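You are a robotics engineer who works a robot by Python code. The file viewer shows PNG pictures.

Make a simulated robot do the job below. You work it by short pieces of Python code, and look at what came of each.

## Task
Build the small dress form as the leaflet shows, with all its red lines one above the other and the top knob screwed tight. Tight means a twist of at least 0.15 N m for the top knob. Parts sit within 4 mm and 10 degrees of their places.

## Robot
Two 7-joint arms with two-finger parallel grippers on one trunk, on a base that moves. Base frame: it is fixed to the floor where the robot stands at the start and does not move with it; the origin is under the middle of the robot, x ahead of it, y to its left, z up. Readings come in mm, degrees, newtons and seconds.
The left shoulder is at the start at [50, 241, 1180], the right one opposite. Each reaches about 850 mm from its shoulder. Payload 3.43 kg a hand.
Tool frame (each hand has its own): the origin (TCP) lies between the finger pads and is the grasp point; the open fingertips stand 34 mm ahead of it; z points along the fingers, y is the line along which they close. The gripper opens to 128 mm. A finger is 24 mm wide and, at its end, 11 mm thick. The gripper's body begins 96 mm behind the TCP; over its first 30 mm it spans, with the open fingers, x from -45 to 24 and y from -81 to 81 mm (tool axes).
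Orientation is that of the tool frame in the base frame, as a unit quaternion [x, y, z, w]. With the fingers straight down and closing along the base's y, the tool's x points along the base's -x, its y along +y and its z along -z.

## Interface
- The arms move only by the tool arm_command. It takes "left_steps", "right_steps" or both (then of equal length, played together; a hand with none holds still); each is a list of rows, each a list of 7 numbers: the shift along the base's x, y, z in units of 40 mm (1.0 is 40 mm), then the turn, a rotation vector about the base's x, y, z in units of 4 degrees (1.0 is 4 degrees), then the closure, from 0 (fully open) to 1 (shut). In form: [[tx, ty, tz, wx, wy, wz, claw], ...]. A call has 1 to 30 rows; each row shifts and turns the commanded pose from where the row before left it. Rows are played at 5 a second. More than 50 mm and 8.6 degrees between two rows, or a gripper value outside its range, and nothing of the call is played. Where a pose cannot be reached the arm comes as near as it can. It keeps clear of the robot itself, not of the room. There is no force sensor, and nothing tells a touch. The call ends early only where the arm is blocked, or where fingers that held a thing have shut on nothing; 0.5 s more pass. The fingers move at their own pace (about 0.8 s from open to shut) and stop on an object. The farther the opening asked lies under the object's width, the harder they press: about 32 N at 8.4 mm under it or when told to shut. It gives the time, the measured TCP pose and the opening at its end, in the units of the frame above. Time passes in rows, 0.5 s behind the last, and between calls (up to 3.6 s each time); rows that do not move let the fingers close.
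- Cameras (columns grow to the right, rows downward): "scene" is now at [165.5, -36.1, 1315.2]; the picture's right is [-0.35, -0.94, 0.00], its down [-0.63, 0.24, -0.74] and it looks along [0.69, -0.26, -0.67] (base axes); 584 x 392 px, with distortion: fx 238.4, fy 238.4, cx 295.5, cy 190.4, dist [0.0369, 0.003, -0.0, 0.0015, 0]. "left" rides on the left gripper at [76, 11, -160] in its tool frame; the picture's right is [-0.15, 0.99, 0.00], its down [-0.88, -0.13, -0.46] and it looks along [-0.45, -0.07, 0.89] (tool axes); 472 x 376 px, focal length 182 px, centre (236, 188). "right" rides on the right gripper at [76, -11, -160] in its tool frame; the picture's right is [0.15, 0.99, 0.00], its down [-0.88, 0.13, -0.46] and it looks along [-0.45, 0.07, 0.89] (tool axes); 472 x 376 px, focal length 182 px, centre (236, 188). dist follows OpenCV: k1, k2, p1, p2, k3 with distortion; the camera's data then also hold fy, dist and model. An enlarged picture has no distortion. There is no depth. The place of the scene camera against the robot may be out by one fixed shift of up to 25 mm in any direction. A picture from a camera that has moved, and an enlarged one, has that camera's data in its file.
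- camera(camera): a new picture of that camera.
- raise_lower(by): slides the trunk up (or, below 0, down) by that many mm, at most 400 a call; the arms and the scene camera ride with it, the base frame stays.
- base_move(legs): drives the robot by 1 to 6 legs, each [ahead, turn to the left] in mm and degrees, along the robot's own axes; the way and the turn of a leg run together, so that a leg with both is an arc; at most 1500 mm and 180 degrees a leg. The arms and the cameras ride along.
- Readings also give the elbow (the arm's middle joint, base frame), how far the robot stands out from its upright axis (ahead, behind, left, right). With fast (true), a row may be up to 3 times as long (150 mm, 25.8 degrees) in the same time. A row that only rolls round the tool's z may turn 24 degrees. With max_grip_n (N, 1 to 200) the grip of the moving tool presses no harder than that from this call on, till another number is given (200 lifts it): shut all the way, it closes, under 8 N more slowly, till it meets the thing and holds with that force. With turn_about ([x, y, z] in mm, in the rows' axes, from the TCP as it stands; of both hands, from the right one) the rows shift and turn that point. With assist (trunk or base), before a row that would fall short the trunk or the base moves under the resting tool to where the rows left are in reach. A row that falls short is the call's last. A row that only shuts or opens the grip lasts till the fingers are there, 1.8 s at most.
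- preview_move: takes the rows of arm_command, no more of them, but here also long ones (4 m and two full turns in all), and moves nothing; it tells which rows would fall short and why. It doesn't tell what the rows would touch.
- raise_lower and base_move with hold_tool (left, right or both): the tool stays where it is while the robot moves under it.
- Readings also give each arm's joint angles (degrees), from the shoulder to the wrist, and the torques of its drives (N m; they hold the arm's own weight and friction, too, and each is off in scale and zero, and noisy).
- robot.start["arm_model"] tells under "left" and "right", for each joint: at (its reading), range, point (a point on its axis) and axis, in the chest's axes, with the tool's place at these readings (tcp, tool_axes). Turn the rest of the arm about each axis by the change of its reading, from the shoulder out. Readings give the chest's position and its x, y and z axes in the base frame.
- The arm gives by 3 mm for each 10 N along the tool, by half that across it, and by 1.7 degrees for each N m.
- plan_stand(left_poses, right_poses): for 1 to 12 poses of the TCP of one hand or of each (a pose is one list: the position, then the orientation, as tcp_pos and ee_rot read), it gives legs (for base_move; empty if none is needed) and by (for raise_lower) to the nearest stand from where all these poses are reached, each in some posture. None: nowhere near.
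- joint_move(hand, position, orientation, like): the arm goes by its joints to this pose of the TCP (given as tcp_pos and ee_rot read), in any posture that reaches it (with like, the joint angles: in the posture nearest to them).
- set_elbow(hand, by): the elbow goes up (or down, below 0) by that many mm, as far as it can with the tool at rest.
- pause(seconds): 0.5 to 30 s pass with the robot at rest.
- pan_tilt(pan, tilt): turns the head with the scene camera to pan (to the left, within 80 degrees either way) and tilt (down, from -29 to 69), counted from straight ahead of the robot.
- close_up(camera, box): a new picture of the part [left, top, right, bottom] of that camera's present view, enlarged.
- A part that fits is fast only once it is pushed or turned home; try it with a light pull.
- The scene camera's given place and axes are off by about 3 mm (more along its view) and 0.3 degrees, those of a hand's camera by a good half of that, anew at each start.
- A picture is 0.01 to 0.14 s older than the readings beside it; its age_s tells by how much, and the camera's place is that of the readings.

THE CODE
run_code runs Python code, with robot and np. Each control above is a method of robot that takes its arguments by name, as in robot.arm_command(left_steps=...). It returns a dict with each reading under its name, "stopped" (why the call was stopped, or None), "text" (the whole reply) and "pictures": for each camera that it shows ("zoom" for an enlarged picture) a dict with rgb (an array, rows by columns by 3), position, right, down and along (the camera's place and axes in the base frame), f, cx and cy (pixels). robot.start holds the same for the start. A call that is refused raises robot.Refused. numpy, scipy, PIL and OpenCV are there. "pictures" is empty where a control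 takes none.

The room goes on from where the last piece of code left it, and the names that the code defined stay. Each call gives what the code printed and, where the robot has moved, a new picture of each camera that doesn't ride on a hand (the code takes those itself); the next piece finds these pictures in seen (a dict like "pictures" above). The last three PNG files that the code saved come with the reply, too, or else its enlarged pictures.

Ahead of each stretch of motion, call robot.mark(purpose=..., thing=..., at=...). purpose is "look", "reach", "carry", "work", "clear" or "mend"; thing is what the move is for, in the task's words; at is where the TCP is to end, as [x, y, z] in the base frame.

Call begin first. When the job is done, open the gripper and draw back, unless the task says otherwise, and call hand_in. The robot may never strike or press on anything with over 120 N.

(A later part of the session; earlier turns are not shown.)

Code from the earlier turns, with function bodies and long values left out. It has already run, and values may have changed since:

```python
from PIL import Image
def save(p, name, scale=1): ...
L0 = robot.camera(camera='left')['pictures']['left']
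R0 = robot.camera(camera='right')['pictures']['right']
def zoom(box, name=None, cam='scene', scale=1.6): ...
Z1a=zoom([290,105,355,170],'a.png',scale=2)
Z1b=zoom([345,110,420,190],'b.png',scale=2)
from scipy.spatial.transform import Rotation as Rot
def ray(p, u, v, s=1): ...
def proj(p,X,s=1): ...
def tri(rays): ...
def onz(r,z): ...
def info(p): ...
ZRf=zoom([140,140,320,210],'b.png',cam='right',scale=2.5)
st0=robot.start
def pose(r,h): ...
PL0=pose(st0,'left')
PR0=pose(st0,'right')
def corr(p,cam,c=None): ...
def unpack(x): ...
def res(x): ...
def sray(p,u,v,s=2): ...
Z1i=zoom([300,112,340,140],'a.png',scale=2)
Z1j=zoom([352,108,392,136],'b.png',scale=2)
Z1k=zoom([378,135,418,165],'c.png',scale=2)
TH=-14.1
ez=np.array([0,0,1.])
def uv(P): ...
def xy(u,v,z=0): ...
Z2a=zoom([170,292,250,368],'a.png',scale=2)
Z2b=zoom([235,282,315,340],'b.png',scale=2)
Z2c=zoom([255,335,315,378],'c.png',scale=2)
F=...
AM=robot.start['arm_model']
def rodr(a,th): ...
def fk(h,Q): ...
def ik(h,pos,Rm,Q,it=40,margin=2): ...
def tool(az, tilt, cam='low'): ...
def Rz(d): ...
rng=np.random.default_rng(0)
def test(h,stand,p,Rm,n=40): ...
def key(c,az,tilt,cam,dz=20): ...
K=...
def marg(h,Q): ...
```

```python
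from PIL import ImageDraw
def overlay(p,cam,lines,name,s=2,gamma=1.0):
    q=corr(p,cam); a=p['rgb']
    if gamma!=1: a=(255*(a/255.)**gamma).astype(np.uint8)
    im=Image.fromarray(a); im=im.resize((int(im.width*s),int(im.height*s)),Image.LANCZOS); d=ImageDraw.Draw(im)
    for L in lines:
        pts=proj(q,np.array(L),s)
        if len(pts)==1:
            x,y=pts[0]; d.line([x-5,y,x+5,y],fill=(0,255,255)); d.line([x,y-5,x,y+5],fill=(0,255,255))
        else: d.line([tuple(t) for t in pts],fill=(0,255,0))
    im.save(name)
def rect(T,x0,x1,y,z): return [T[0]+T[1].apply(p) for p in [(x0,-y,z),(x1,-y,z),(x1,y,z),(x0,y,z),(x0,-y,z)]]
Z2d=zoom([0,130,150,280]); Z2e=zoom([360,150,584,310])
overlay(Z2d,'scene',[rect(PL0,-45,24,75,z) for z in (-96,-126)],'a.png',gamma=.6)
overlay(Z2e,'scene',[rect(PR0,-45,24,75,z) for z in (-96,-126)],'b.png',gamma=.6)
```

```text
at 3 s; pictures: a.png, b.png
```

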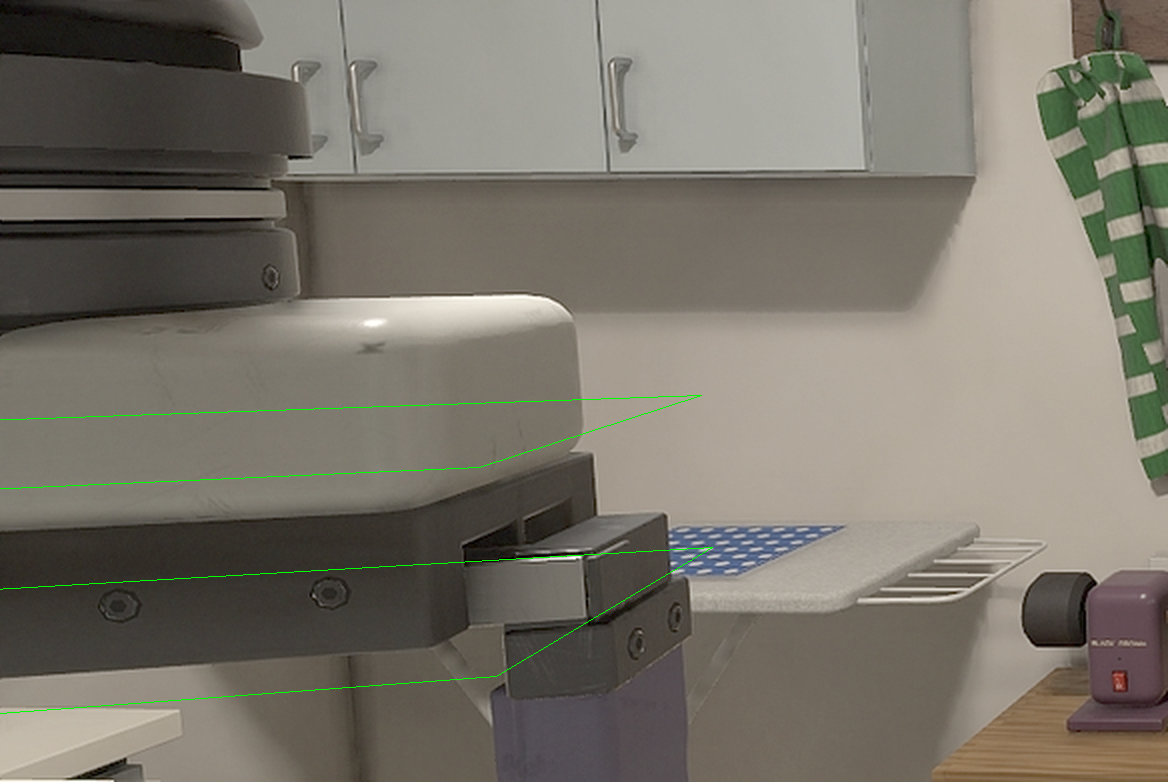

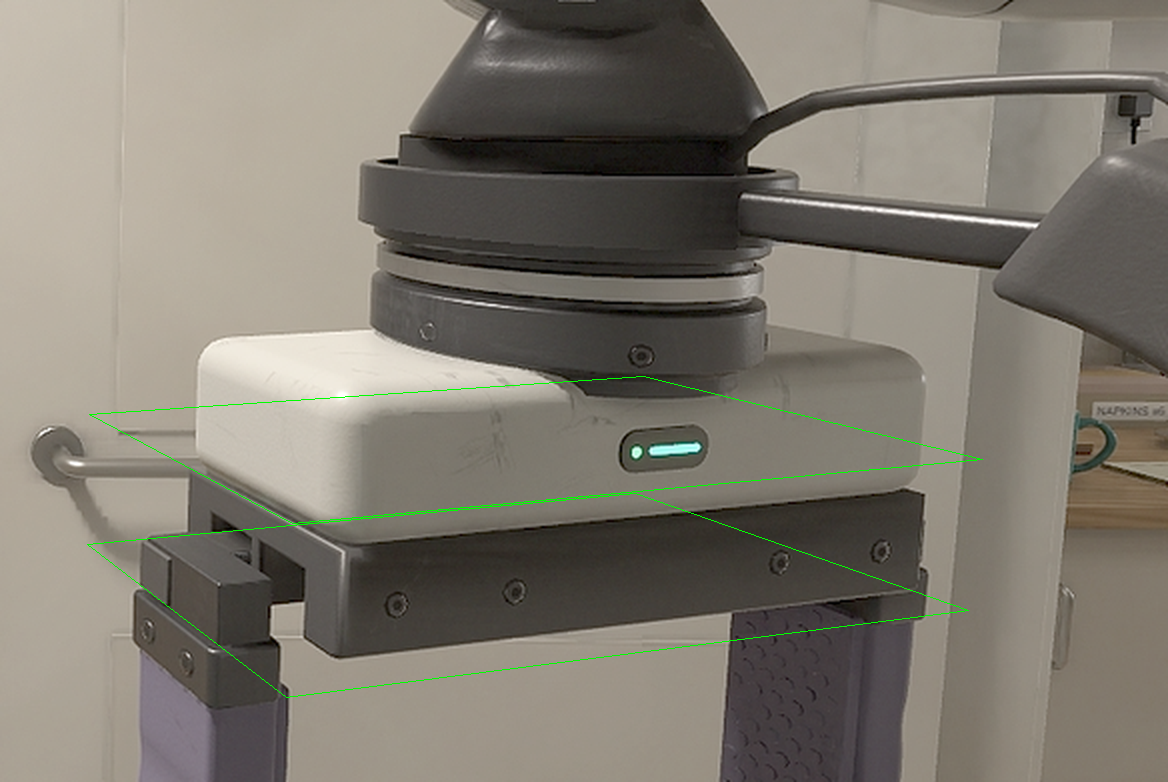

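```python
def rows_long(p0,R0,wps,claw=0):
    rows=[];p=np.array(p0,float);R=R0
    for q,Rm in wps:
        Rn=Rot.from_matrix(Rm); rows.append(list((q-p)/40)+list(np.degrees((Rn*R.inv()).as_rotvec())/4)+[claw]); p=q;R=Rn
    return [[float(a) for a in r] for r in rows]
def emu(stand,h,wps):
    u,v,H,zc=stand; Rb=Rz(H); o=np.array([u,v,zc]); c=np.array(st0['chest position'])
    w=[(Rb.T@(p-o)+c,Rb.T@R) for p,R in wps]
    rows=rows_long(*pose(st0,h),w)
    try: return robot.preview_move(**{h+'_steps':rows})['text']
    except robot.Refused as e: return 'REF '+str(e)
def up(k,d): return k[0]+ez*d,k[1]
T=25
pg=key((970,185,902),90,0,'low',27)
W=[up(pg,120),pg,up(pg,180),key((780,70,1130),130,55,'low',27),key((580,70,1090),176,90,'low',27),key((580,70,1038),176,90,'low',27),key((660,65,1100),176,80,'low',27),
 key((830,290,1050),170,T,'low',22),key((817,305,917),170,T,'low',22),key((817,305,1100),170,T,'low',22),key((720,150,1252),220,T,'low',22),key((580,70,1252),266,T,'low',22),key((580,70,1005),266,T,'low',22)]
for stand in [(600,-290,97,1230),(640,-290,95,1230),(640,-310,105,1230),(680,-320,110,1230),(570,-285,90,1230),(600,-285,90,1230)]:
    print(stand, emu(stand,'right',W))
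```

```text
(600, -290, 97, 1230) right hand would fall short: row 4, 5, 6, 7 (row 4: joint 4 at its end (1 is at the shoulder); short by 72.0 mm and 22.0 degrees; another posture of the arm reaches the last pose; with assist the robot looks for a place from which the rows are in reach)
(640, -290, 95, 1230) right hand would fall short: row 4, 5, 6, 7 (row 4: joint 4 at its end (1 is at the shoulder); short by 77.0 mm and 24.0 degrees; another posture of the arm reaches the last pose; with assist the robot looks for a place from which the rows are in reach)
(640, -310, 105, 1230) right hand would fall short: row 4, 5, 6, 7 (row 4: joint 4 at its end (1 is at the shoulder); short by 88.0 mm and 26.0 degrees; another posture of the arm reaches the last pose; with assist the robot looks for a place from which the rows are in reach)
(680, -320, 110, 1230) right hand would fall short: row 4, 5, 6, 7, 8 (row 4: joint 4 at its end (1 is at the shoulder); short by 100.0 mm and 30.0 degrees; another posture of the arm reaches the last pose; with assist the robot looks for a place from which the rows are in reach)
(570, -285, 90, 1230) right hand would fall short: row 4, 5 (row 4: joint 4 at its end (1 is at the shoulder); short by 45.0 mm and 13.0 degrees; another posture of the arm reaches the last pose; with assist the robot looks for a place from which the rows are in reach)
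(600, -285, 90, 1230) right hand would fall short: row 4, 5, 6 (row 4: joint 4 at its end (1 is at the shoulder); short by 57.0 mm and 16.0 degrees; another posture of the arm reaches the last pose; with assist the robot looks for a place from which the rows are in reach)
at 3 s; pictures: scene
```

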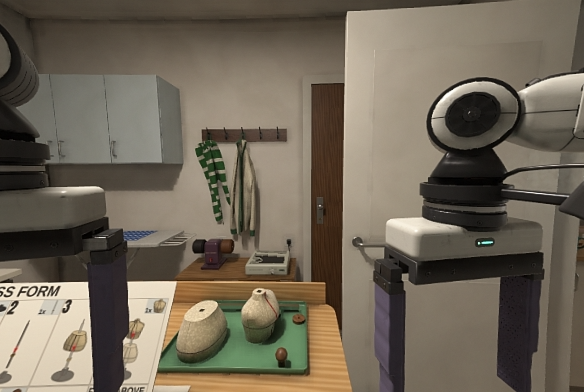

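```python
pg=key((970,200,902),90,-30,'low',25)
W=[up(pg,120),pg,up(pg,160),key((820,170,1130),150,10,'low',25),key((580,70,1110),176,60,'low',25),key((580,70,1052),176,60,'low',25),key((660,90,1120),176,50,'low',25),
 key((830,290,1050),170,T,'low',22),key((817,305,917),170,T,'low',22),key((817,305,1100),170,T,'low',22),key((720,150,1252),220,T,'low',22),key((580,70,1262),266,T,'low',22),key((580,70,1005),266,T,'low',22)]
W2=[key((872,154,1100),160,10),key((872,154,945),160,10),key((872,154,1150),160,10),key((580,70,1295),86,10),key((580,70,1130),86,10),key((580,70,1250),86,10),
 key((924,38,1000),90,0,'low',28),key((924,38,890),90,0,'low',28),key((850,70,1150),90,0,'low',28),key((580,70,1230),150,0,'low',28),key((751,77,1100),150,0),key((751,77,915),150,0),key((720,77,1200),150,0),key((580,70,1260),150,0)]
for stand in [(600,-295,95,1230),(630,-295,95,1230),(570,-295,95,1230),(600,-325,95,1230),(600,-310,90,1230),(600,-330,102,1230),(600,-360,95,1230)]:
    print(stand, emu(stand,'right',W)); print('   ',emu(stand,'right',W2))
```

```text
Traceback (most recent call last):
  File "code20", line 5, in <module>
    W2=[key((872,154,1100),160,10),key((872,154,945),160,10),key((872,154,1150),160,10),key((580,70,1295),86,10),key((580,70,1130),86,10),key((580,70,1250),86,10),
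        ~~~^^^^^^^^^^^^^^^^^^^^^^^
TypeError: key() missing 1 required positional argument: 'cam'
at 3 s; pictures: none, as the robot has not moved
```

```python
def key(c,az,tilt,cam='low',dz=20):
    Rm=tool(az,tilt,cam); return np.array(c,float)-Rm[:,2]*dz,Rm
W2=[key((872,154,1100),160,10),key((872,154,945),160,10),key((872,154,1150),160,10),key((580,70,1295),86,10),key((580,70,1130),86,10),key((580,70,1250),86,10),
 key((924,38,1000),90,0,'low',28),key((924,38,890),90,0,'low',28),key((850,70,1150),90,0,'low',28),key((580,70,1230),150,0,'low',28),key((751,77,1100),150,0),key((751,77,915),150,0),key((720,77,1200),150,0),key((580,70,1260),150,0)]
for stand in [(600,-295,95,1230),(630,-295,95,1230),(570,-295,95,1230),(600,-325,95,1230),(600,-310,90,1230),(600,-330,102,1230),(600,-360,95,1230)]:
    print(stand, emu(stand,'right',W)); print('   ',emu(stand,'right',W2))
```

```text
(600, -295, 95, 1230) right hand would fall short: row 2, 3, 12, 13 (row 2: joint 1, 2 at its end (1 is at the shoulder); short by 110.0 mm and 0.0 degrees; another posture of the arm reaches the last pose; with assist the robot looks for a place from which the rows are in reach)
    right hand would fall short: row 4, 5, 6, 7, 10, 11, 14 (row 4: joint 2 at its end (1 is at the shoulder); short by 114.0 mm and 24.0 degrees; another posture of the arm reaches the last pose; with assist the robot looks for a place from which the rows are in reach)
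(630, -295, 95, 1230) right hand would fall short: row 2, 3, 9, 12, 13 (row 2: joint 1, 2 at its end (1 is at the shoulder); short by 118.0 mm and 0.0 degrees; another posture of the arm reaches the last pose; with assist the robot looks for a place from which the rows are in reach)
    right hand would fall short: row 4, 5, 6, 7, 10, 11, 14 (row 4: joint 2 at its end (1 is at the shoulder); short by 143.0 mm and 31.0 degrees; another posture of the arm reaches the last pose; with assist the robot looks for a place from which the rows are in reach)
(570, -295, 95, 1230) right hand would fall short: row 2, 3, 9, 12, 13 (row 2: joint 1, 2 at its end (1 is at the shoulder); short by 110.0 mm and 0.0 degrees; another posture of the arm reaches the last pose; with assist the robot looks for a place from which the rows are in reach)
    right hand would fall short: row 4, 5, 6, 7, 10, 11, 14 (row 4: joint 2 at its end (1 is at the shoulder); short by 85.0 mm and 18.0 degrees; another posture of the arm reaches the last pose; with assist the robot looks for a place from which the rows are in reach)
(600, -325, 95, 1230) right hand would fall short: row 1, 2, 3, 9, 10, 11, 12, 13 (row 1: joint 1, 2 at its end (1 is at the shoulder); short by 28.0 mm and 3.0 degrees; another posture of the arm reaches the last pose; with assist the robot looks for a place from which the rows are in reach)
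    right hand would fall short: row 4, 5, 6, 7, 10, 11, 14 (row 4: joint 2 at its end (1 is at the shoulder); short by 123.0 mm and 27.0 degrees; another posture of the arm reaches the last pose; with assist the robot looks for a place from which the rows are in reach)
(600, -310, 90, 1230) right hand would fall short: row 1, 2, 3, 4, 9, 10, 11, 12, 13 (row 1: joint 1, 2 at its end (1 is at the shoulder); short by 47.0 mm and 5.0 degrees; another posture of the arm reaches the last pose; with assist the robot looks for a place from which the rows are in reach)
    right hand would fall short: row 4, 5, 6, 7, 10, 11, 12, 13, 14 (row 4: joint 2 at its end (1 is at the shoulder); short by 151.0 mm and 33.0 degrees; another posture of the arm reaches the last pose; with assist the robot looks for a place from which the rows are in reach)
(600, -330, 102, 1230) right hand would fall short: row 2, 3, 12, 13 (row 2: joint 1, 2 at its end (1 is at the shoulder); short by 88.0 mm and 0.0 degrees; another posture of the arm reaches the last pose; with assist the robot looks for a place from which the rows are in reach)
    right hand would fall short: row 4, 5, 6, 7, 10, 11, 14 (row 4: joint 2 at its end (1 is at the shoulder); short by 79.0 mm and 16.0 degrees; another posture of the arm reaches the last pose; with assist the robot looks for a place from which the rows are in reach)
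(600, -360, 95, 1230) right hand would fall short: row 1, 2, 3, 4, 9, 10, 11, 12, 13 (row 1: joint 1, 2 at its end (1 is at the shoulder); short by 62.0 mm and 6.0 degrees; another posture of the arm reaches the last pose; with assist the robot looks for a place from which the rows are in reach)
    right hand would fall short: row 4, 5, 6, 7, 10, 11, 14 (row 4: joint 2 at its end (1 is at the shoulder); short by 137.0 mm and 29.0 degrees; another posture of the arm reaches the last pose; with assist the robot looks for a place from which the rows are in reach)
at 3 s; pictures: scene
```

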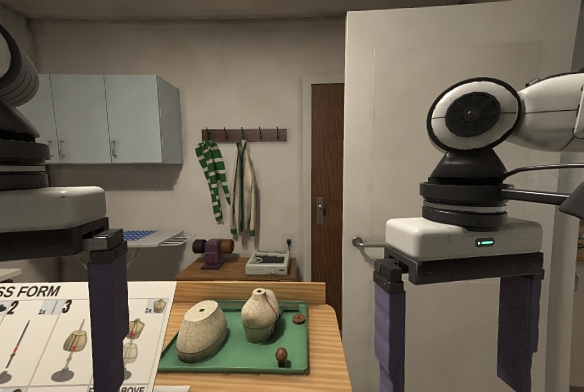

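```python
MM=np.diag([1,-1,1.])
def emum(stand,wps):
    u,v,H,zc=stand; Rb=Rz(H); o=np.array([u,v,zc]); c=np.array(st0['chest position'])
    w=[(MM@Rb.T@(p-o)+c,MM@Rb.T@R@MM) for p,R in wps]
    rows=rows_long(*pose(st0,'left'),w)
    try: return robot.preview_move(left_steps=rows)['text'][:150]
    except robot.Refused as e: return 'REF '+str(e)
for stand in [(600,-295,95,1230),(630,-295,95,1230),(570,-295,95,1230),(600,-325,95,1230),(600,-310,90,1230),(600,-330,102,1230),(600,-360,95,1230),(540,-300,90,1230),(520,-300,80,1230)]:
    print(stand, emum(stand,W)); print('   ',emum(stand,W2))
stand=(590,-300,95,1230)
for i in (1,5,8,11,12):
    Q,P=test('right',stand,*W[i],n=300); m=Q[:,1]<90; Q=Q[m];P=P[m]; o=np.argsort(-marg('right',Q))[:3]
    print(i); 
    for j in o: print('  ',Q[j],P[j,3],P[j,5])
```

```text
(600, -295, 95, 1230) left hand would fall short: row 4, 5, 6, 7, 8, 9, 10, 11, 12, 13 (row 4: joint 6, 7 at its end (1 is at the shoulder); short by 63.0 mm and 28.0 degre
    left hand would fall short: row 1, 2, 3, 4 (row 1: joint 6, 7 at its end (1 is at the shoulder); short by 58.0 mm and 18.0 degrees; another posture of
(630, -295, 95, 1230) left hand would fall short: row 4, 5, 6, 7, 8, 9, 10, 11, 12, 13 (row 4: joint 6, 7 at its end (1 is at the shoulder); short by 32.0 mm and 14.0 degre
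    left hand would fall short: row 1, 2, 3, 4 (row 1: joint 6, 7 at its end (1 is at the shoulder); short by 46.0 mm and 15.0 degrees; another posture of
(570, -295, 95, 1230) left hand would fall short: row 2, 3, 4, 5, 6, 7, 8, 9, 10, 11, 12, 13 (row 2: joint 6, 7 at its end (1 is at the shoulder); short by 40.0 mm and 0.0 
    left hand would fall short: row 1, 2, 3, 4 (row 1: joint 7 at its end (1 is at the shoulder); short by 74.0 mm and 20.0 degrees; another posture of th
(600, -325, 95, 1230) left hand would fall short: row 1, 2, 3, 4, 5, 6, 7, 8, 9, 10, 11, 12, 13 (row 1: joint 6, 7 at its end (1 is at the shoulder); short by 15.0 mm and 1
    left hand would fall short: row 1, 2, 3, 4 (row 1: joint 7 at its end (1 is at the shoulder); short by 69.0 mm and 20.0 degrees; another posture of th
(600, -310, 90, 1230) left hand would fall short: row 1, 2, 3, 4, 5, 6, 7, 8, 9, 10, 11, 12, 13 (row 1: joint 6, 7 at its end (1 is at the shoulder); short by 17.0 mm and 2
    left hand would fall short: row 1, 2, 3, 4 (row 1: joint 7 at its end (1 is at the shoulder); short by 62.0 mm and 23.0 degrees; another posture of th
(600, -330, 102, 1230) left hand would fall short: row 2, 3, 4, 5, 6, 7, 8, 9, 10, 11, 12, 13 (row 2: joint 7 at its end (1 is at the shoulder); short by 13.0 mm and 0.0 deg
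    left hand would fall short: row 1, 2, 3, 4 (row 1: joint 6, 7 at its end (1 is at the shoulder); short by 74.0 mm and 17.0 degrees; another posture of
(600, -360, 95, 1230) left hand would fall short: row 1, 2, 3, 4, 5, 6, 7, 8, 9, 10, 11, 12, 13 (row 1: joint 6, 7 at its end (1 is at the shoulder); short by 49.0 mm and 4
    left hand would fall short: row 1, 2, 3, 4 (row 1: joint 7 at its end (1 is at the shoulder); short by 82.0 mm and 23.0 degrees; another posture of th
(540, -300, 90, 1230) left hand would fall short: row 1, 2, 3, 4, 5, 6, 7, 8, 9, 10, 11, 12, 13 (row 1: joint 6, 7 at its end (1 is at the shoulder); short by 43.0 mm and 4
    left hand would fall short: row 1, 2, 3, 4 (row 1: joint 6, 7 at its end (1 is at the shoulder); short by 84.0 mm and 26.0 degrees; another posture of
(520, -300, 80, 1230) left hand would fall short: row 1, 2, 3, 4, 5, 6, 7, 8, 9, 10, 11, 12, 13 (row 1: joint 6, 7 at its end (1 is at the shoulder); short by 83.0 mm and 8
    left hand would fall short: row 1, 2, 3, 4, 11, 12, 13 (row 1: joint 6, 7 at its end (1 is at the shoulder); short by 86.0 mm and 33.0 degrees; anothe
1
   [ 91.87   3.63 127.19  40.1   43.24  94.49 150.32] [ 834.3    81.38 1228.01] [ 969.92  330.45 1128.06]
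   [ 90.35   2.58 122.11  40.1   48.26  95.86 148.98] [ 829.63   81.35 1221.26] [ 969.92  330.45 1128.06]
   [ 89.69   2.18 119.99  40.1   50.34  96.46 148.46] [ 827.87   81.27 1218.34] [ 969.92  330.45 1128.06]
5
   [  17.02   11.11   -4.51  131.3    72.49 -100.58  -30.2 ] [ 874.27 -116.35  944.62] [ 805.49   54.24 1182.49]
   [ 17.26  13.69  -5.84 131.3   73.73 -98.02 -29.41] [ 887.43 -114.88  947.76] [ 805.49   54.24 1182.49]
   [ 18.05  19.55  -8.97 131.3   76.4  -92.14 -27.83] [ 916.64 -111.18  957.33] [ 805.49   54.24 1182.49]
8
   [ 84.72  48.48 -96.44  67.11 113.39 -66.26 -63.09] [1024.81    8.34 1207.42] [ 924.42  286.07 1150.81]
   [ 84.44  48.5  -95.95  67.11 113.08 -66.43 -63.01] [1024.89    8.19 1206.54] [ 924.42  286.07 1150.81]
   [ 85.89  48.38 -98.53  67.11 114.73 -65.52 -63.45] [1024.42    8.99 1211.17] [ 924.42  286.07 1150.81]
11
   [ 144.48   -0.35 -134.17   62.62   -5.01  106.8    51.77] [ 792.96  -39.87 1474.14] [ 587.66  178.76 1495.83]
   [ 144.2    -0.07 -133.51   62.62   -5.54  106.84   52.2 ] [ 794.17  -38.64 1473.34] [ 587.66  178.76 1495.83]
   [ 144.08    0.04 -133.24   62.62   -5.76  106.85   52.37] [ 794.67  -38.13 1473.01] [ 587.66  178.76 1495.83]
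12
   [ 108.21   13.67 -113.15   86.32  -45.89   81.1    69.64] [ 855.48   67.3  1318.  ] [ 587.67  178.76 1238.83]
   [ 110.04   12.87 -115.71   86.32  -43.56   79.68   68.19] [ 851.73   64.92 1326.74] [ 587.67  178.76 1238.83]
   [ 110.28   12.75 -116.05   86.32  -43.25   79.5    68.  ] [ 851.2    64.58 1327.89] [ 587.67  178.76 1238.83]
at 3 s; pictures: scene
```

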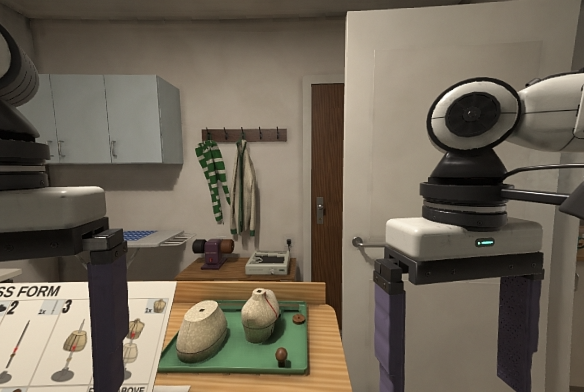

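```python
from scipy.spatial.transform import Slerp
def dense(wps,dp=25,da=6):
    out=[]
    for i in range(len(wps)-1):
        (p,R),(q,S)=wps[i],wps[i+1]; rv=Rot.from_matrix(S@R.T).as_rotvec()
        n=int(max(1,np.ceil(np.linalg.norm(q-p)/dp),np.ceil(np.degrees(np.linalg.norm(rv))/da)))
        for k in range(1,n+1): out.append((p+(q-p)*k/n,Rot.from_rotvec(rv*k/n).as_matrix()@R,i+1,k==n))
    return out
def sim(h,stand,wps,q0,verbose=False):
    u,v,H,zc=stand; Rb=Rz(H); o=np.array([u,v,zc]); rg=np.array(AM[h]['range']); q=np.array(q0,float); worst={}
    for p,R,i,last in [(wps[0][0],wps[0][1],0,True)]+dense(wps):
        Q,err,P=ik(h,Rb.T@(p-o),Rb.T@R,q+rng.normal(0,3,(12,7)),it=15)
        cost=(1/(Q-rg[:,0]+3)+1/(rg[:,1]-Q+3)).sum(1)+err*.5; j=cost.argmin(); q=Q[j]
        m=marg(h,Q)[j] if err[j]<1 else -err[j]
        worst[i]=min(worst.get(i,99),int(m))
        if verbose and last: print(i,q.round(),(Rb@P[j,3]+o).round(),(Rb@P[j,5]+o).round())
    return list(worst.values())
pg=key((970,200,902),90,-20,'up',25)
WA=[up(pg,120),pg,up(pg,160),key((820,170,1130),150,20,'up',25),key((580,70,1110),176,70,'up',25),key((580,70,1052),176,70,'up',25),key((640,80,1080),176,60,'up',25),key((720,160,1100),176,10,'up',25),key((780,230,1080),260,0,'low',25),
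 key((830,290,1050),170,T,'low',22),key((817,305,917),170,T,'low',22),key((817,305,1100),170,T,'low',22),key((720,150,1252),220,T,'low',22),key((580,70,1262),266,T,'low',22),key((580,70,1005),266,T,'low',22),
 key((590,140,1140),266,T),key((750,160,1150),300,0),key((872,154,1060),160,15,'up'),key((872,154,945),160,15,'up'),key((872,154,1150),160,15,'up'),key((580,70,1295),86,15,'up'),key((580,70,1130),86,15,'up'),key((580,70,1250),86,15,'up'),
 key((924,38,1100),270,0,'low',28),key((924,38,890),270,0,'low',28),key((850,70,1150),270,0,'low',28),key((580,70,1230),270,0,'low',28),key((751,77,1100),180,0),key((751,77,915),180,0),key((720,77,1200),180,0),key((580,70,1260),180,0)]
q0=[90,20,-110,45,-60,90,0]
for stand in [(600,-295,95,1230),(630,-295,95,1230),(570,-295,95,1230),(600,-325,95,1230),(600,-310,90,1230),(600,-330,102,1230),(600,-360,95,1230),(540,-300,90,1230),(520,-300,80,1230)]:
    print(stand, sim('right',stand,WA,q0))
sim('right',(590,-305,97,1230),WA,q0,True)
```

```text
(600, -295, 95, 1230) [13, 15, 10, 12, 10, 11, 12, 15, 24, 24, 35, 30, 12, 6, 10, 13, 15, 22, 30, 16, 17, 20, 22, 7, 9, 6, 8, 12, 2, 3, 15]
(630, -295, 95, 1230) [14, 16, 9, 13, 11, 11, 12, 14, 25, 25, 37, 32, 13, 5, 9, 12, 14, 24, 29, 20, 18, 20, 22, 10, 8, 9, 12, 12, -2, 2, 15]
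(570, -295, 95, 1230) [12, 14, 9, 11, 10, 11, 13, 15, 21, 23, 34, 28, 11, 6, 10, 13, 15, 20, 28, 12, 13, 19, 21, 3, 6, 2, 4, 13, 5, 5, 16]
(600, -325, 95, 1230) [12, 14, 9, 11, 17, 17, 19, 21, 24, 23, 35, 28, 10, 2, 6, 9, 12, 22, 29, 17, 18, 20, 22, 9, 11, 5, 7, 14, 5, 5, 18]
(600, -310, 90, 1230) [12, 14, 9, 12, 18, 18, 20, 22, 25, 24, 35, 28, 9, 2, 5, 7, 12, 23, 30, 21, 18, 21, 23, 13, 15, 13, 14, 17, 6, 7, 19]
(600, -330, 102, 1230) [11, 13, 8, 10, 12, 12, 14, 14, 16, 22, 34, 28, 9, 5, 9, 12, 14, 20, 28, 9, 10, 19, 20, 2, 4, 2, 4, 11, 3, 3, 14]
(600, -360, 95, 1230) [9, 11, 6, 10, 24, 25, 26, 27, 23, 22, 32, 23, 6, -9, 2, 2, 9, 27, 31, 20, 18, 20, 23, 12, 13, 13, 16, 19, 11, 11, 18]
(540, -300, 90, 1230) [11, 13, 7, 11, 16, 17, 19, 19, 21, 23, 32, 26, 9, 4, 8, 10, 14, 22, 27, 17, 18, 20, 22, 7, 10, 5, 6, 19, 13, 13, 20]
(520, -300, 80, 1230) [-6, -13, -17, 7, 26, 27, 29, 28, 24, 22, 21, 16, 3, -2, 5, 5, 9, 24, 30, 22, 20, 22, 24, 15, 17, 12, 14, 21, 21, 21, 20]
0 [ 111.   52. -120.   65.  -67.  103.   16.] [1031.   -4. 1294.] [ 970.  289. 1267.]
1 [  91.   52. -110.   63.  -75.   93.   15.] [1030.    6. 1228.] [ 970.  289. 1147.]
2 [ 117.   50. -124.   63.  -64.  106.   15.] [1025.   -6. 1317.] [ 970.  289. 1307.]
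3 [109.  71. -85. 109. -72.  90. -11.] [1093.  -78. 1271.] [ 897.  125. 1375.]
4 [ 58.  70. -61. 133. -64.  32. -38.] [1092.  -82. 1172.] [ 825.   53. 1199.]
5 [ 44.  67. -58. 130. -67.  30. -46.] [1088.  -92. 1140.] [ 825.   53. 1141.]
6 [ 48.  75. -48. 130. -62.  46. -41.] [1107. -112. 1176.] [ 865.   64. 1211.]
7 [101.  49. -80. 104. -75.  96. -21.] [1016.   14. 1273.] [ 765.  157. 1357.]
8 [ 116.   43. -108.   87.  -71.   91.   58.] [ 991.   16. 1329.] [ 780.  230. 1341.]
9 [ 96.  56. -90.  74. -68.  82. 124.] [1044.   -8. 1251.] [ 937.  271. 1284.]
10 [ 77.  51. -83.  68. -74.  71. 119.] [1026.    5. 1185.] [ 924.  286. 1151.]
11 [104.  50. -94.  67. -64.  86. 124.] [1023.    7. 1280.] [ 924.  286. 1334.]
12 [ 134.   37. -115.   73.  -33.  103.   95.] [ 971.  -16. 1404.] [ 804.  220. 1486.]
13 [ 137.    7. -119.   64.  -18.  108.   62.] [ 819.   -8. 1451.] [ 588.  179. 1496.]
14 [ 105.   18. -108.   88.  -51.   84.   73.] [ 863.   74. 1300.] [ 588.  179. 1239.]
15 [ 119.   10. -114.   62.  -35.  102.   58.] [ 825.   51. 1371.] [ 598.  248. 1372.]
16 [ 128.   43. -109.   98.  -62.   94.   28.] [ 995.  -11. 1374.] [ 750.  160. 1406.]
17 [ 98.  78. -84. 110. -76.  89. -29.] [1109. -105. 1244.] [ 934.  131. 1307.]
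18 [ 68.  78. -72. 112. -88.  75. -31.] [1111. -112. 1204.] [ 934.  131. 1192.]
19 [108.  72. -80. 103. -70. 101. -27.] [1098.  -86. 1268.] [ 934.  131. 1397.]
20 [146.  15. -97.  90. -51.  98.  84.] [ 865.  -47. 1480.] [ 575.    4. 1542.]
21 [128.  19. -98. 113. -70.  84. 102.] [ 874.   21. 1412.] [ 575.    4. 1377.]
22 [141.  17. -96.  98. -55.  93.  89.] [ 873.  -28. 1465.] [ 575.    4. 1497.]
23 [ 134.   86. -106.  126.  -71.  110.   50.] [1125. -156. 1253.] [ 924.   38. 1364.]
24 [  84.   90. -101.  130. -101.   77.   48.] [1129. -171. 1224.] [ 924.   38. 1154.]
25 [121.  68. -88. 118. -64. 111.  62.] [1087.  -77. 1300.] [ 850.   70. 1414.]
26 [ 138.   16. -102.   88.  -44.   95.   76.] [ 866.  -14. 1453.] [ 580.   70. 1494.]
27 [ 138.   49. -120.  121.  -60.   82.  159.] [1024.  -46. 1385.] [ 751.   77. 1356.]
28 [ 109.   49. -124.  125.  -91.   67.  170.] [1019.    8. 1289.] [ 751.   77. 1171.]
29 [ 147.   39. -116.  108.  -47.   91.  156.] [ 987.  -60. 1435.] [ 720.   77. 1456.]
30 [ 150.   12. -116.   85.  -32.   91.  156.] [ 849.  -62. 1492.] [ 580.   70. 1516.]
at 3 s; pictures: none, as the robot has not moved
```

```python
zoom([230,0,472,100],'a.png',cam='right',scale=2.5)
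for q in [(870,25),(820,22),(790,8),(935,15)]:
    o,d=ray(corr(R0,'right'),*q,2)
    print(q,[ (o+d*(y-o[1])/d[1]).round() for y in (-50,0,50,100,200)])
for q in [(100,0),(240,0),(320,0)]:
    o,d=ray(corr(L0,'left'),*q,2)
    print(q,[ onz((o,d),z).round() for z in (1000,880,800)])
for q in [(560,0),(700,0),(760,0)]:
    o,d=ray(corr(R0,'right'),*q,2)
    print(q,[ onz((o,d),z).round() for z in (1000,880,800)])
def tob(k): return xy(*k[0]), Rz(TH)@k[1]
def p7(k): return [float(a) for a in list(k[0])+list(Rot.from_matrix(k[1]).as_quat())]
print(robot.plan_stand(right_poses=[p7(tob(WA[i])) for i in (1,5,10,13,14,18,20,24,30)]))
```

```text
(870, 25) [array([ 196.,  -50., 1086.]), array([ 169.,    0., 1021.]), array([141.,  50., 956.]), array([114., 100., 892.]), array([ 60., 200., 762.])]
(820, 22) [array([ 183.,  -50., 1046.]), array([152.,   0., 972.]), array([121.,  50., 897.]), array([ 90., 100., 822.]), array([ 29., 200., 672.])]
(790, 8) [array([ 165.,  -50., 1011.]), array([129.,   0., 927.]), array([ 94.,  50., 843.]), array([ 58., 100., 759.]), array([-12., 200., 591.])]
(935, 15) [array([ 203.,  -50., 1120.]), array([ 178.,    0., 1064.]), array([ 152.,   50., 1008.]), array([127., 100., 952.]), array([ 76., 200., 840.])]
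(100, 0) [array([ 168.,  -88., 1000.]), array([ 114., -172.,  880.]), array([  79., -228.,  800.])]
(240, 0) [array([ 184.,   16., 1000.]), array([135., -34., 880.]), array([102., -67., 800.])]
(320, 0) [array([ 192.,   75., 1000.]), array([146.,  45., 880.]), array([116.,  24., 800.])]
(560, 0) [array([ 179., -199., 1000.]), array([ 135., -184.,  880.]), array([ 106., -174.,  800.])]
(700, 0) [array([ 165., -106., 1000.]), array([116., -57., 880.]), array([ 84., -24., 800.])]
(760, 0) [array([ 159.,  -66., 1000.]), array([108.,  -2., 880.]), array([ 75.,  40., 800.])]
{'stopped': None, 'text': 'legs: None\nby: None', 'legs': None, 'by': None, 'pictures': {}}
at 3 s; pictures: scene, a.png
```

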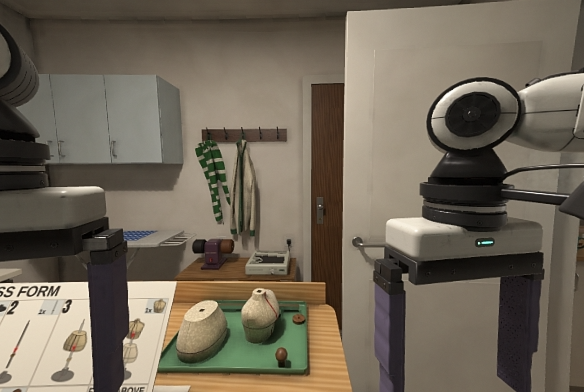

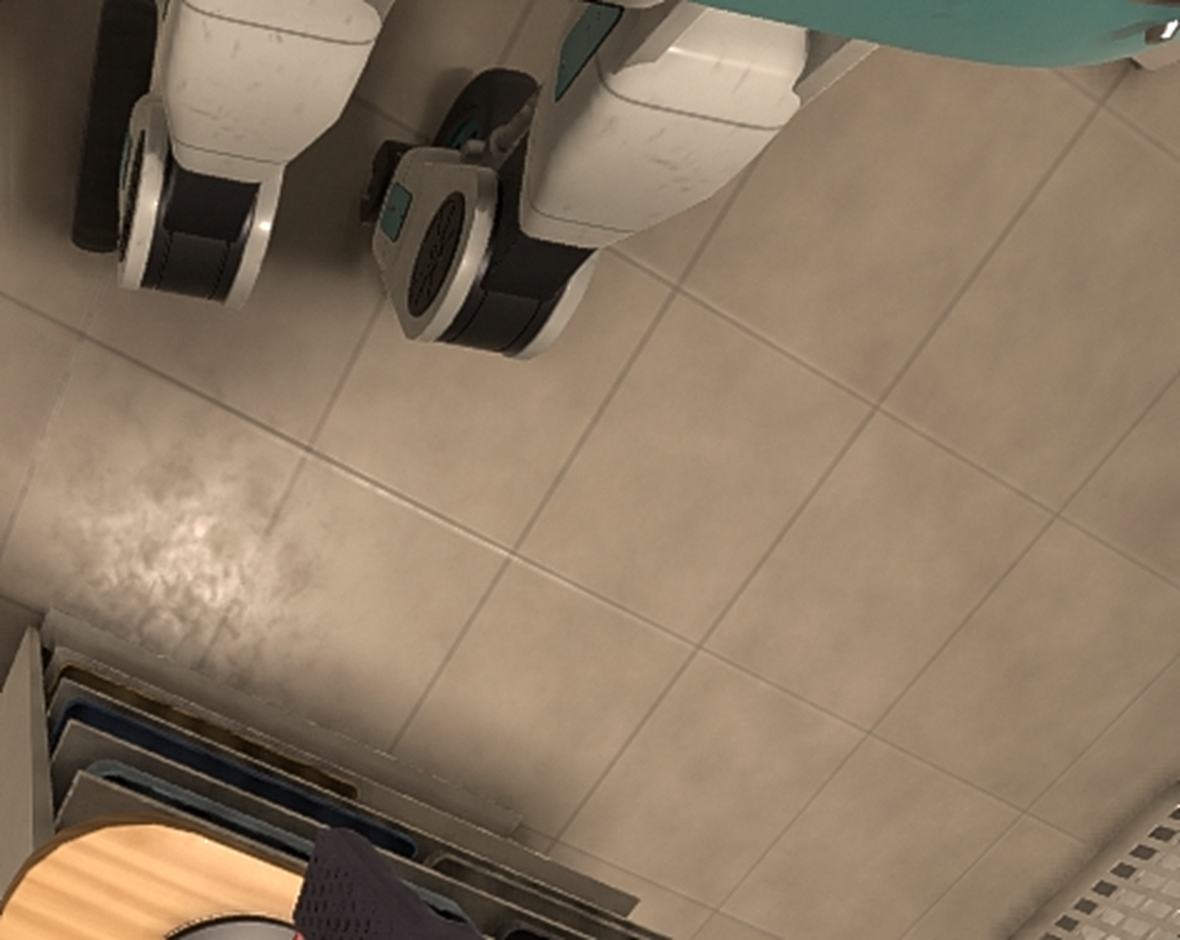

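```python
stand=(590,-295,94,1230)
u,v,H,zc=stand; Rb=Rz(H); o=np.array([u,v,0])
for i in (0,1,2,5,10,13,14,18,20,24,26,28,30):
    p,R=WA[i]; r=robot.plan_stand(right_poses=[p7((Rb.T@(p-o),Rb.T@R))]); print(i,r['legs'],r['by'])
print(robot.plan_stand(right_poses=[p7((Rb.T@(WA[i][0]-o),Rb.T@WA[i][1])) for i in (1,5,10,13,14,18,20,24,30)])['text'])
```

```text
0 [[75.0, 0.0]] 0.0
1 [[75.0, 0.0]] 0.0
2 [[75.0, 0.0]] 0.0
5 [] 0.0
10 [[75.0, 0.0]] 0.0
13 [[0.0, 45.0], [106.1, 0.0], [0.0, -45.0]] 0.0
14 [] 0.0
18 [] 0.0
20 [[0.0, -90.0], [-75.0, 0.0], [0.0, 90.0]] 0.0
24 [] 0.0
26 [[0.0, -90.0], [-75.0, 0.0], [0.0, 90.0]] 0.0
28 [] 0.0
30 [[0.0, -90.0], [-75.0, 0.0], [0.0, 90.0]] 0.0
legs: [[0.0, 45.0], [106.1, 0.0], [0.0, -45.0]]
by: 0.0
at 3 s; pictures: scene
```

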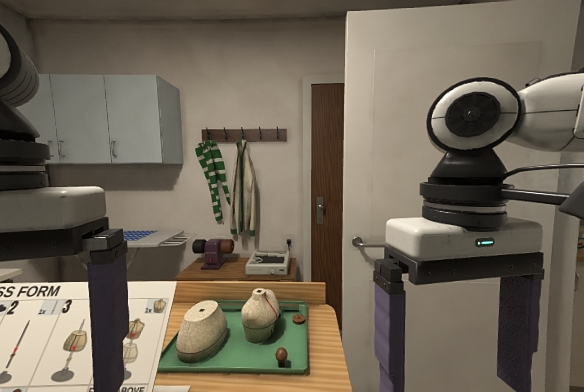

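```python
for stand in [(590,-285,94,1230),(555,-280,92,1230),(540,-275,88,1230),(520,-280,85,1230)]:
    u,v,H,zc=stand; Rb=Rz(H); o=np.array([u,v,zc-1180])
    out={}
    for i in (0,1,2,5,10,13,14,18,20,24,26,28,30):
        p,R=WA[i]; r=robot.plan_stand(right_poses=[p7((Rb.T@(p-o),Rb.T@R))])
        if r['legs']!=[] or r['by']: out[i]=(r['legs'],r['by'])
    print(stand,out); print(sim('right',stand,WA,q0))
```

```text
(590, -285, 94, 1230) {0: ([[75.0, 0.0]], 0.0), 1: ([[75.0, 0.0]], 0.0), 2: ([[75.0, 0.0]], 0.0), 10: ([[75.0, 0.0]], 0.0), 13: ([[75.0, 0.0]], 0.0)}
[12, 15, 10, 12, 9, 10, 11, 14, 22, 24, 36, 29, 12, 7, 11, 14, 16, 22, 29, 16, 17, 20, 22, 6, 8, 4, 6, 12, 2, 3, 15]
(555, -280, 92, 1230) {0: ([[75.0, 0.0]], 0.0), 1: ([[75.0, 0.0]], 0.0), 2: ([[75.0, 0.0]], 0.0), 10: ([[75.0, 0.0]], 0.0), 13: ([[75.0, 0.0]], 0.0)}
[13, 14, 9, 11, 10, 11, 12, 15, 20, 23, 33, 28, 11, 7, 10, 14, 16, 21, 28, 13, 15, 19, 22, 4, 7, 4, 6, 15, 6, 6, 16]
(540, -275, 88, 1230) {0: ([[75.0, 0.0]], 0.0), 1: ([[75.0, 0.0]], 0.0), 2: ([[75.0, 0.0]], 0.0), 10: ([[75.0, 0.0]], 0.0), 13: ([[75.0, 0.0]], 0.0)}
[12, 14, 9, 12, 13, 13, 15, 18, 22, 24, 34, 28, 10, 6, 10, 13, 15, 22, 28, 14, 15, 20, 22, 7, 10, 4, 6, 18, 10, 10, 18]
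(520, -280, 85, 1230) {0: ([[0.0, -45.0], [106.1, 0.0], [0.0, 45.0]], 0.0), 1: ([[150.0, 0.0]], 0.0), 2: ([[150.0, 0.0]], 0.0), 10: ([[0.0, -45.0], [106.1, 0.0], [0.0, 45.0]], 0.0), 13: ([[75.0, 0.0]], 0.0)}
[10, 13, 7, 11, 17, 18, 20, 21, 24, 24, 32, 25, 7, 5, 9, 11, 14, 21, 28, 19, 19, 21, 23, 9, 12, 10, 13, 20, 16, 15, 20]
at 3 s; pictures: scene
```

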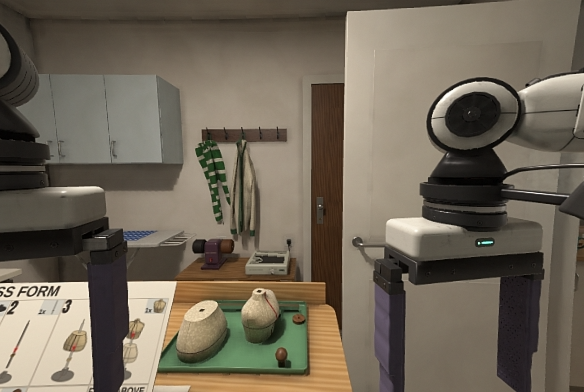

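```python
stand=(565,-285,92,1230)
u,v,H,zc=stand; Rb=Rz(H); o=np.array([u,v,zc-1180])
for i in (1,10,13):
    p,R=WA[i]; r=robot.plan_stand(left_poses=[p7((MM@Rb.T@(p-o),MM@Rb.T@R@MM))]); print(i,r['legs'],r['by'])
# mirrored preview, entering through the free side of the roll range
pre=[key((800,150,1150),10,0),key((900,180,1100),-70,0)]
print(emum(stand,pre+WA[:15]))
print(emum(stand,pre+WA[16:]))
```

```text
1 [[75.0, 0.0]] 0.0
10 [[75.0, 0.0]] 0.0
13 [[75.0, 0.0]] 0.0
every row is in reach
every row is in reach
at 3 s; pictures: scene
```

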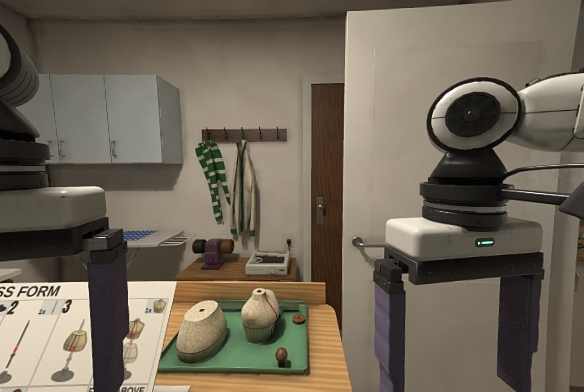

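```python
def brief(r):
    for k in ('stopped','time_s','left_tcp_pos','left_ee_rot','left_opening','right_tcp_pos','right_ee_rot','right_opening','right_joint angles','right_joint torques','right_elbow','robot x, y, heading','chest position','trunk travel left (down, up)'):
        print(k,r.get(k))
tgt=xy(565,-285)+Rz(92+TH)@np.array([377,-231,1228.])
robot.mark(purpose='reach', thing='pole', at=[float(a) for a in tgt])
r=robot.raise_lower(by=50); brief(r)
r=robot.base_move(legs=[[0,-58.6],[582,0],[90*np.radians(136.5),136.5]]); print(r['text'])
print(uv(list(r['robot x, y, heading'][:2])+[0]), r['robot x, y, heading'][2]-TH)
r=robot.pan_tilt(pan=-20,tilt=52); st=r
```

```text
stopped None
time_s 4.0
left_tcp_pos [412.0, 158.7, 1262.0]
left_ee_rot [-0.002, 1.0, 0.0, 0.0]
left_opening 128.1
right_tcp_pos [377.0, -229.2, 1226.0]
right_ee_rot [0.001, 1.0, 0.0, -0.001]
right_opening 127.9
right_joint angles [-26.6, 136.5, 53.4, 105.4, 133.4, -92.6, 48.3]
right_joint torques [6.69, 3.56, 6.03, -5.92, 0.08, -0.03, -0.07]
right_elbow [165.6, -443.4, 1436.4]
robot x, y, heading [-1.1, 1.1, 0.0]
chest position [-0.6, -0.4, 1230.1]
trunk travel left (down, up) [-401.0, 0.0]
time_s: 18.8
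left_tcp_pos: [532.9, -50.7, 1263.2]
left_ee_rot: [-0.489, 0.872, -0.001, 0.001]
left_opening: 128.1
left_joint angles: [118.7, 33.3, -78.7, 90.5, -63.4, 115.2, -114.1]
left_joint torques: [10.82, -1.21, 4.39, -2.46, 0.07, 0.1, 0.05]
left_elbow: [268.4, -32.5, 1360.9]
right_tcp_pos: [845.6, -282.7, 1228.5]
right_ee_rot: [-0.486, 0.874, 0.0, 0.001]
right_opening: 127.9
right_joint angles: [-26.5, 136.5, 53.3, 105.5, 133.4, -92.6, 48.3]
right_joint torques: [6.28, 3.19, 5.83, -5.54, 0.0, 0.05, -0.01]
right_elbow: [917.6, -573.2, 1436.1]
trunk travel left (down, up): [-401.0, 0.0]
robot x, y, heading: [451.6, -483.3, 58.3]
stands out: [456.0, 280.0, 462.0, 516.0]
chest position: [452.7, -483.5, 1229.6]
chest axes: [[0.5241, 0.8517, 0.0], [-0.8517, 0.5241, 0.0], [0.0, 0.0, 1.0]]
head pan, tilt: [-12.1, 5.1]
stopped in leg 3: the robot was blocked (the scanner: something stands in the base's way); the commanded pose is now the measured one
[ 555.73 -358.72    0.  ] 72.39999999999999
at 20 s; pictures: scene
```

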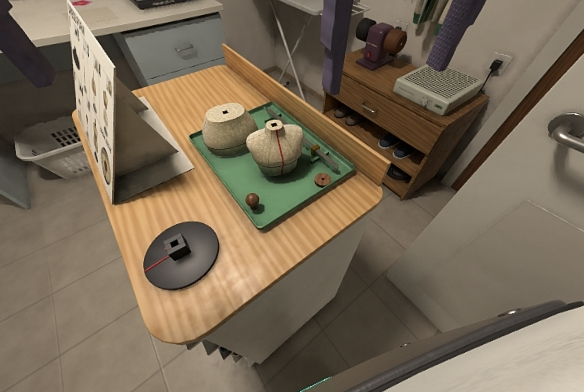

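```python
def emum2(stand,wps,s):
    u,v,H,zc=stand; Rb=Rz(H); o=np.array([u,v,zc]); c=np.array(s['chest position']); Rc=np.array(s['chest axes']).T
    Rc=Rot.from_matrix(Rc).as_matrix()
    w=[(Rc@MM@Rb.T@(p-o)+c,Rc@MM@Rb.T@R@MM) for p,R in wps]
    rows=rows_long(*pose(s,'left'),w)
    try: return robot.preview_move(left_steps=rows)['text'][:150]
    except robot.Refused as e: return 'REF '+str(e)
for stand in [(556,-359,100,1230),(556,-359,106,1230),(556,-359,112,1230),(556,-359,118,1230),(600,-359,110,1230)]:
    print(stand,sim('right',stand,WA,q0)); print(emum2(stand,pre+WA[:15],st)); print(emum2(stand,pre+WA[16:],st))
HEAD=st['robot x, y, heading'][2]
def zoom(box, name=None, cam='scene', scale=2, gamma=1):
    p = robot.close_up(camera=cam, box=[float(b) for b in box])['pictures']['zoom']; p['heading']=HEAD; p['cam']=cam
    if name: overlay(p,cam,[],name,scale,gamma)
    return p
Z3a=zoom([195,95,310,185],'a.png'); Z3b=zoom([285,130,360,195],'b.png'); Z3c=zoom([138,215,224,295],'c.png',gamma=.6); Z3d=zoom([232,185,272,218])
S3=robot.camera(camera='scene')['pictures']['scene']; S3['heading']=HEAD
R3=robot.camera(camera='right')['pictures']['right']; L3=robot.camera(camera='left')['pictures']['left']
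```

```text
(556, -359, 100, 1230) [9, 12, 5, 9, 20, 21, 23, 16, 18, 21, 30, 23, 5, 2, 6, 8, 11, 19, 27, 12, 13, 19, 20, 2, 5, 2, 3, 19, 15, 14, 18]
every row is in reach
every row is in reach
(556, -359, 106, 1230) [9, 11, 6, 8, 15, 16, 18, 10, 11, 19, 30, 24, 5, 4, 8, 10, 12, 16, 27, 6, 6, 17, 18, -16, 11, 19, -15, -1, 14, 14, -17]
every row is in reach
left hand would fall short: row 10, 11 (row 10: joint 1, 6 at its end (1 is at the shoulder); short by 59.0 mm and 2.0 degrees; another posture of the
(556, -359, 112, 1230) [8, 10, 4, 5, 11, 12, 14, 5, 7, 17, 29, 21, 2, 3, 8, 12, 11, 12, 23, 7, 2, 13, 16, -33, 16, 16, 2, 5, 12, 14, 2]
every row is in reach
left hand would fall short: row 10, 11, 12 (row 10: joint 1, 6 at its end (1 is at the shoulder); short by 127.0 mm and 5.0 degrees; another posture o
(556, -359, 118, 1230) [3, 6, -4, -18, 8, 9, 11, 2, 3, 10, 29, 16, 2, 3, 7, 11, 6, 4, 13, 8, 2, 4, 9, 2, 15, 13, 6, 10, 10, 10, 4]
left hand would fall short: row 2, 3, 6, 7 (row 2: joint 1, 6 at its end (1 is at the shoulder); short by 90.0 mm and 62.0 degrees; another posture of
left hand would fall short: row 2, 3, 7 (row 2: joint 1, 6 at its end (1 is at the shoulder); short by 90.0 mm and 62.0 degrees; another posture of th
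(600, -359, 110, 1230) [8, 12, 4, 7, 11, 12, 14, 7, 9, 19, 32, 25, 5, 5, 8, 12, 13, 15, 27, 6, 5, 17, 18, 2, 13, 13, -27, -15, 6, 9, -27]
every row is in reach
left hand would fall short: row 10, 11 (row 10: joint 1, 6 at its end (1 is at the shoulder); short by 57.0 mm and 2.0 degrees; another posture of the
at 20 s; pictures: scene, a.png, b.png, c.png
```

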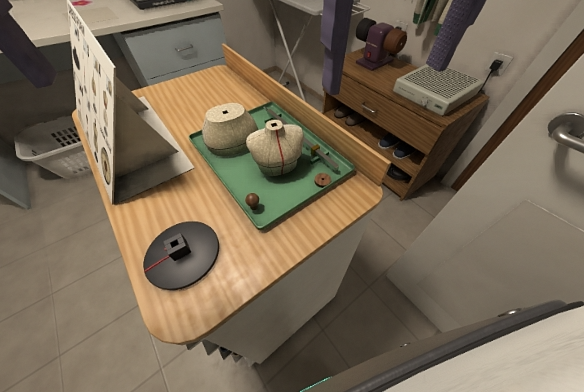

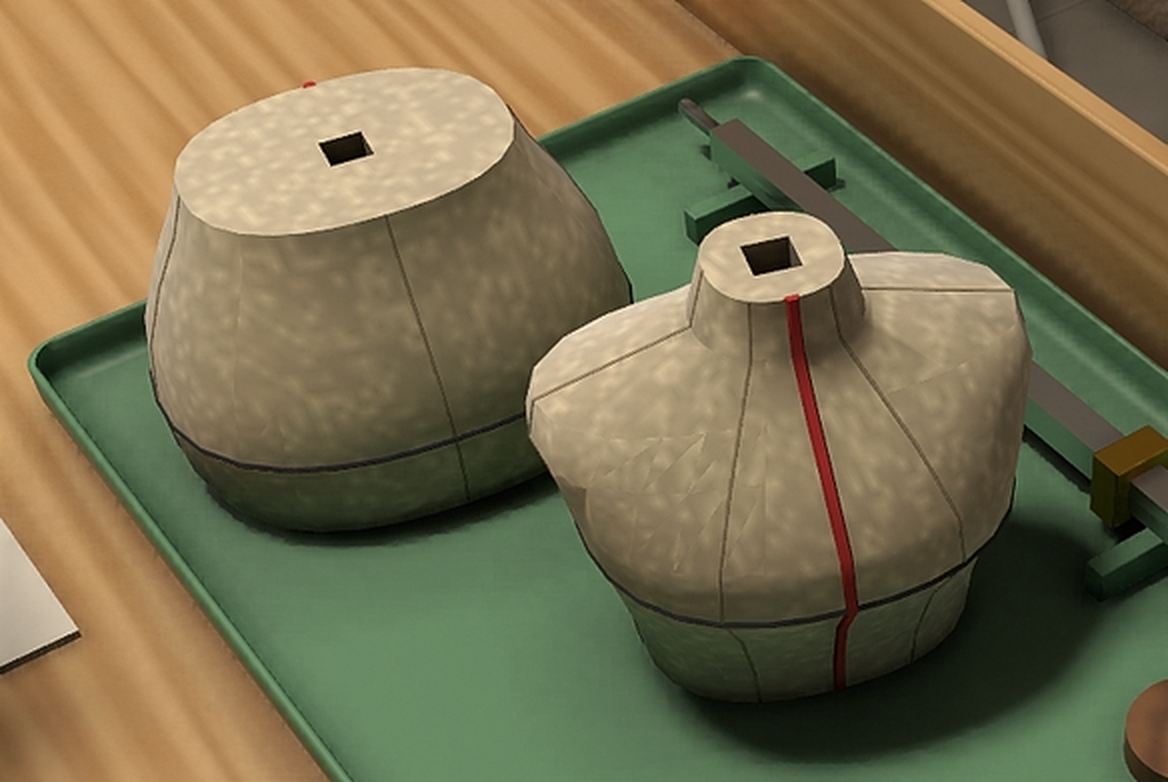

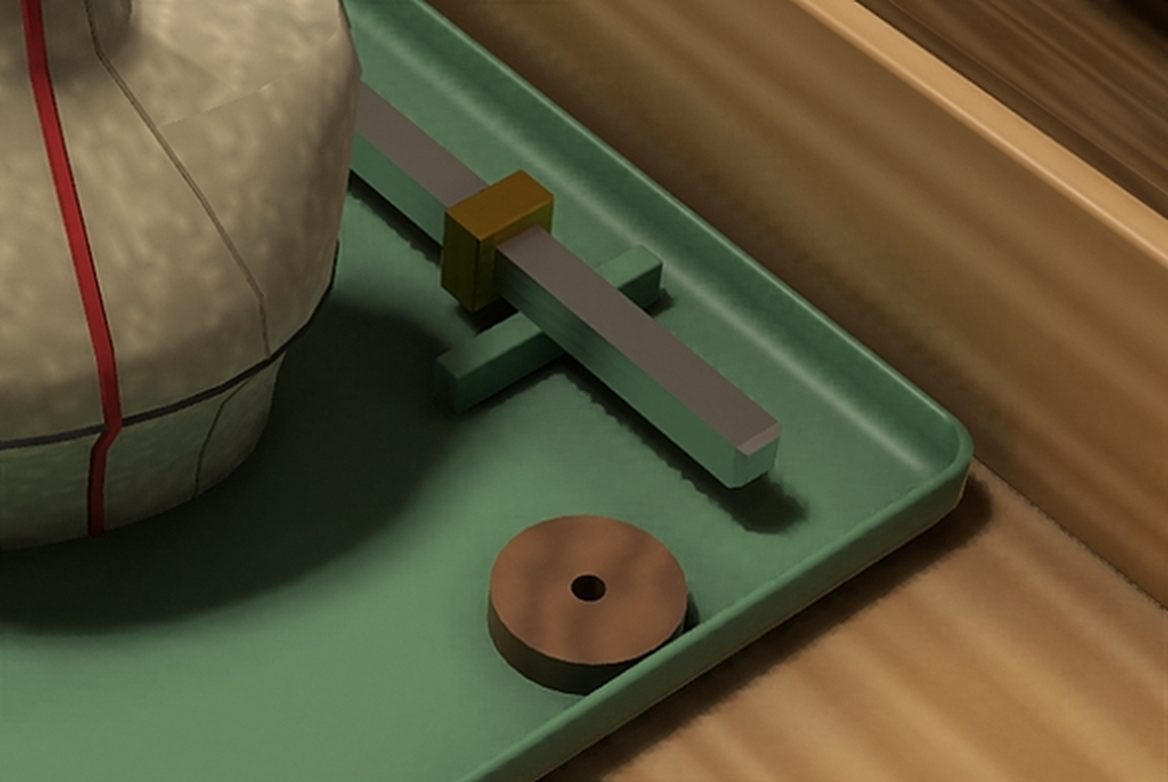

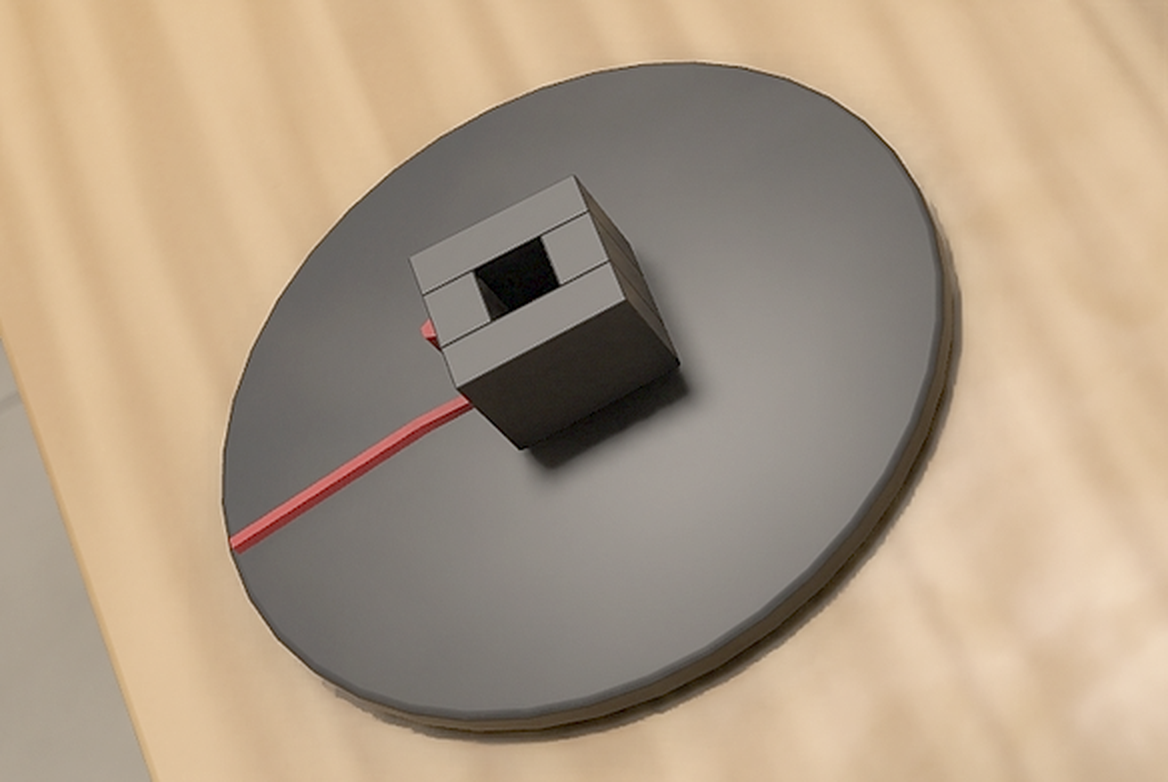

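```python
def zat(P,size,name=None,cam='scene',gamma=1,scale=2):
    p=robot.camera(camera=cam)['pictures'][cam]; p['heading']=HEAD
    c=proj(corr(p,cam),P)[0]; H_,W_=p['rgb'].shape[:2]; w=size/2; h=w*H_/W_
    return zoom([max(0,c[0]-w),max(0,c[1]-h),min(W_,c[0]+w),min(H_,c[1]+h)],name,cam,scale,gamma)
overlay(R3,'right',[],'a.png')
ZR3a=zat(xy(880,50,900),130,'b.png','right'); ZL3a=zat(xy(580,70,910),80,'c.png','left')
ZR3b=zat(xy(580,70,910),80,None,'right')
```

```text
at 20 s; pictures: a.png, b.png, c.png
```

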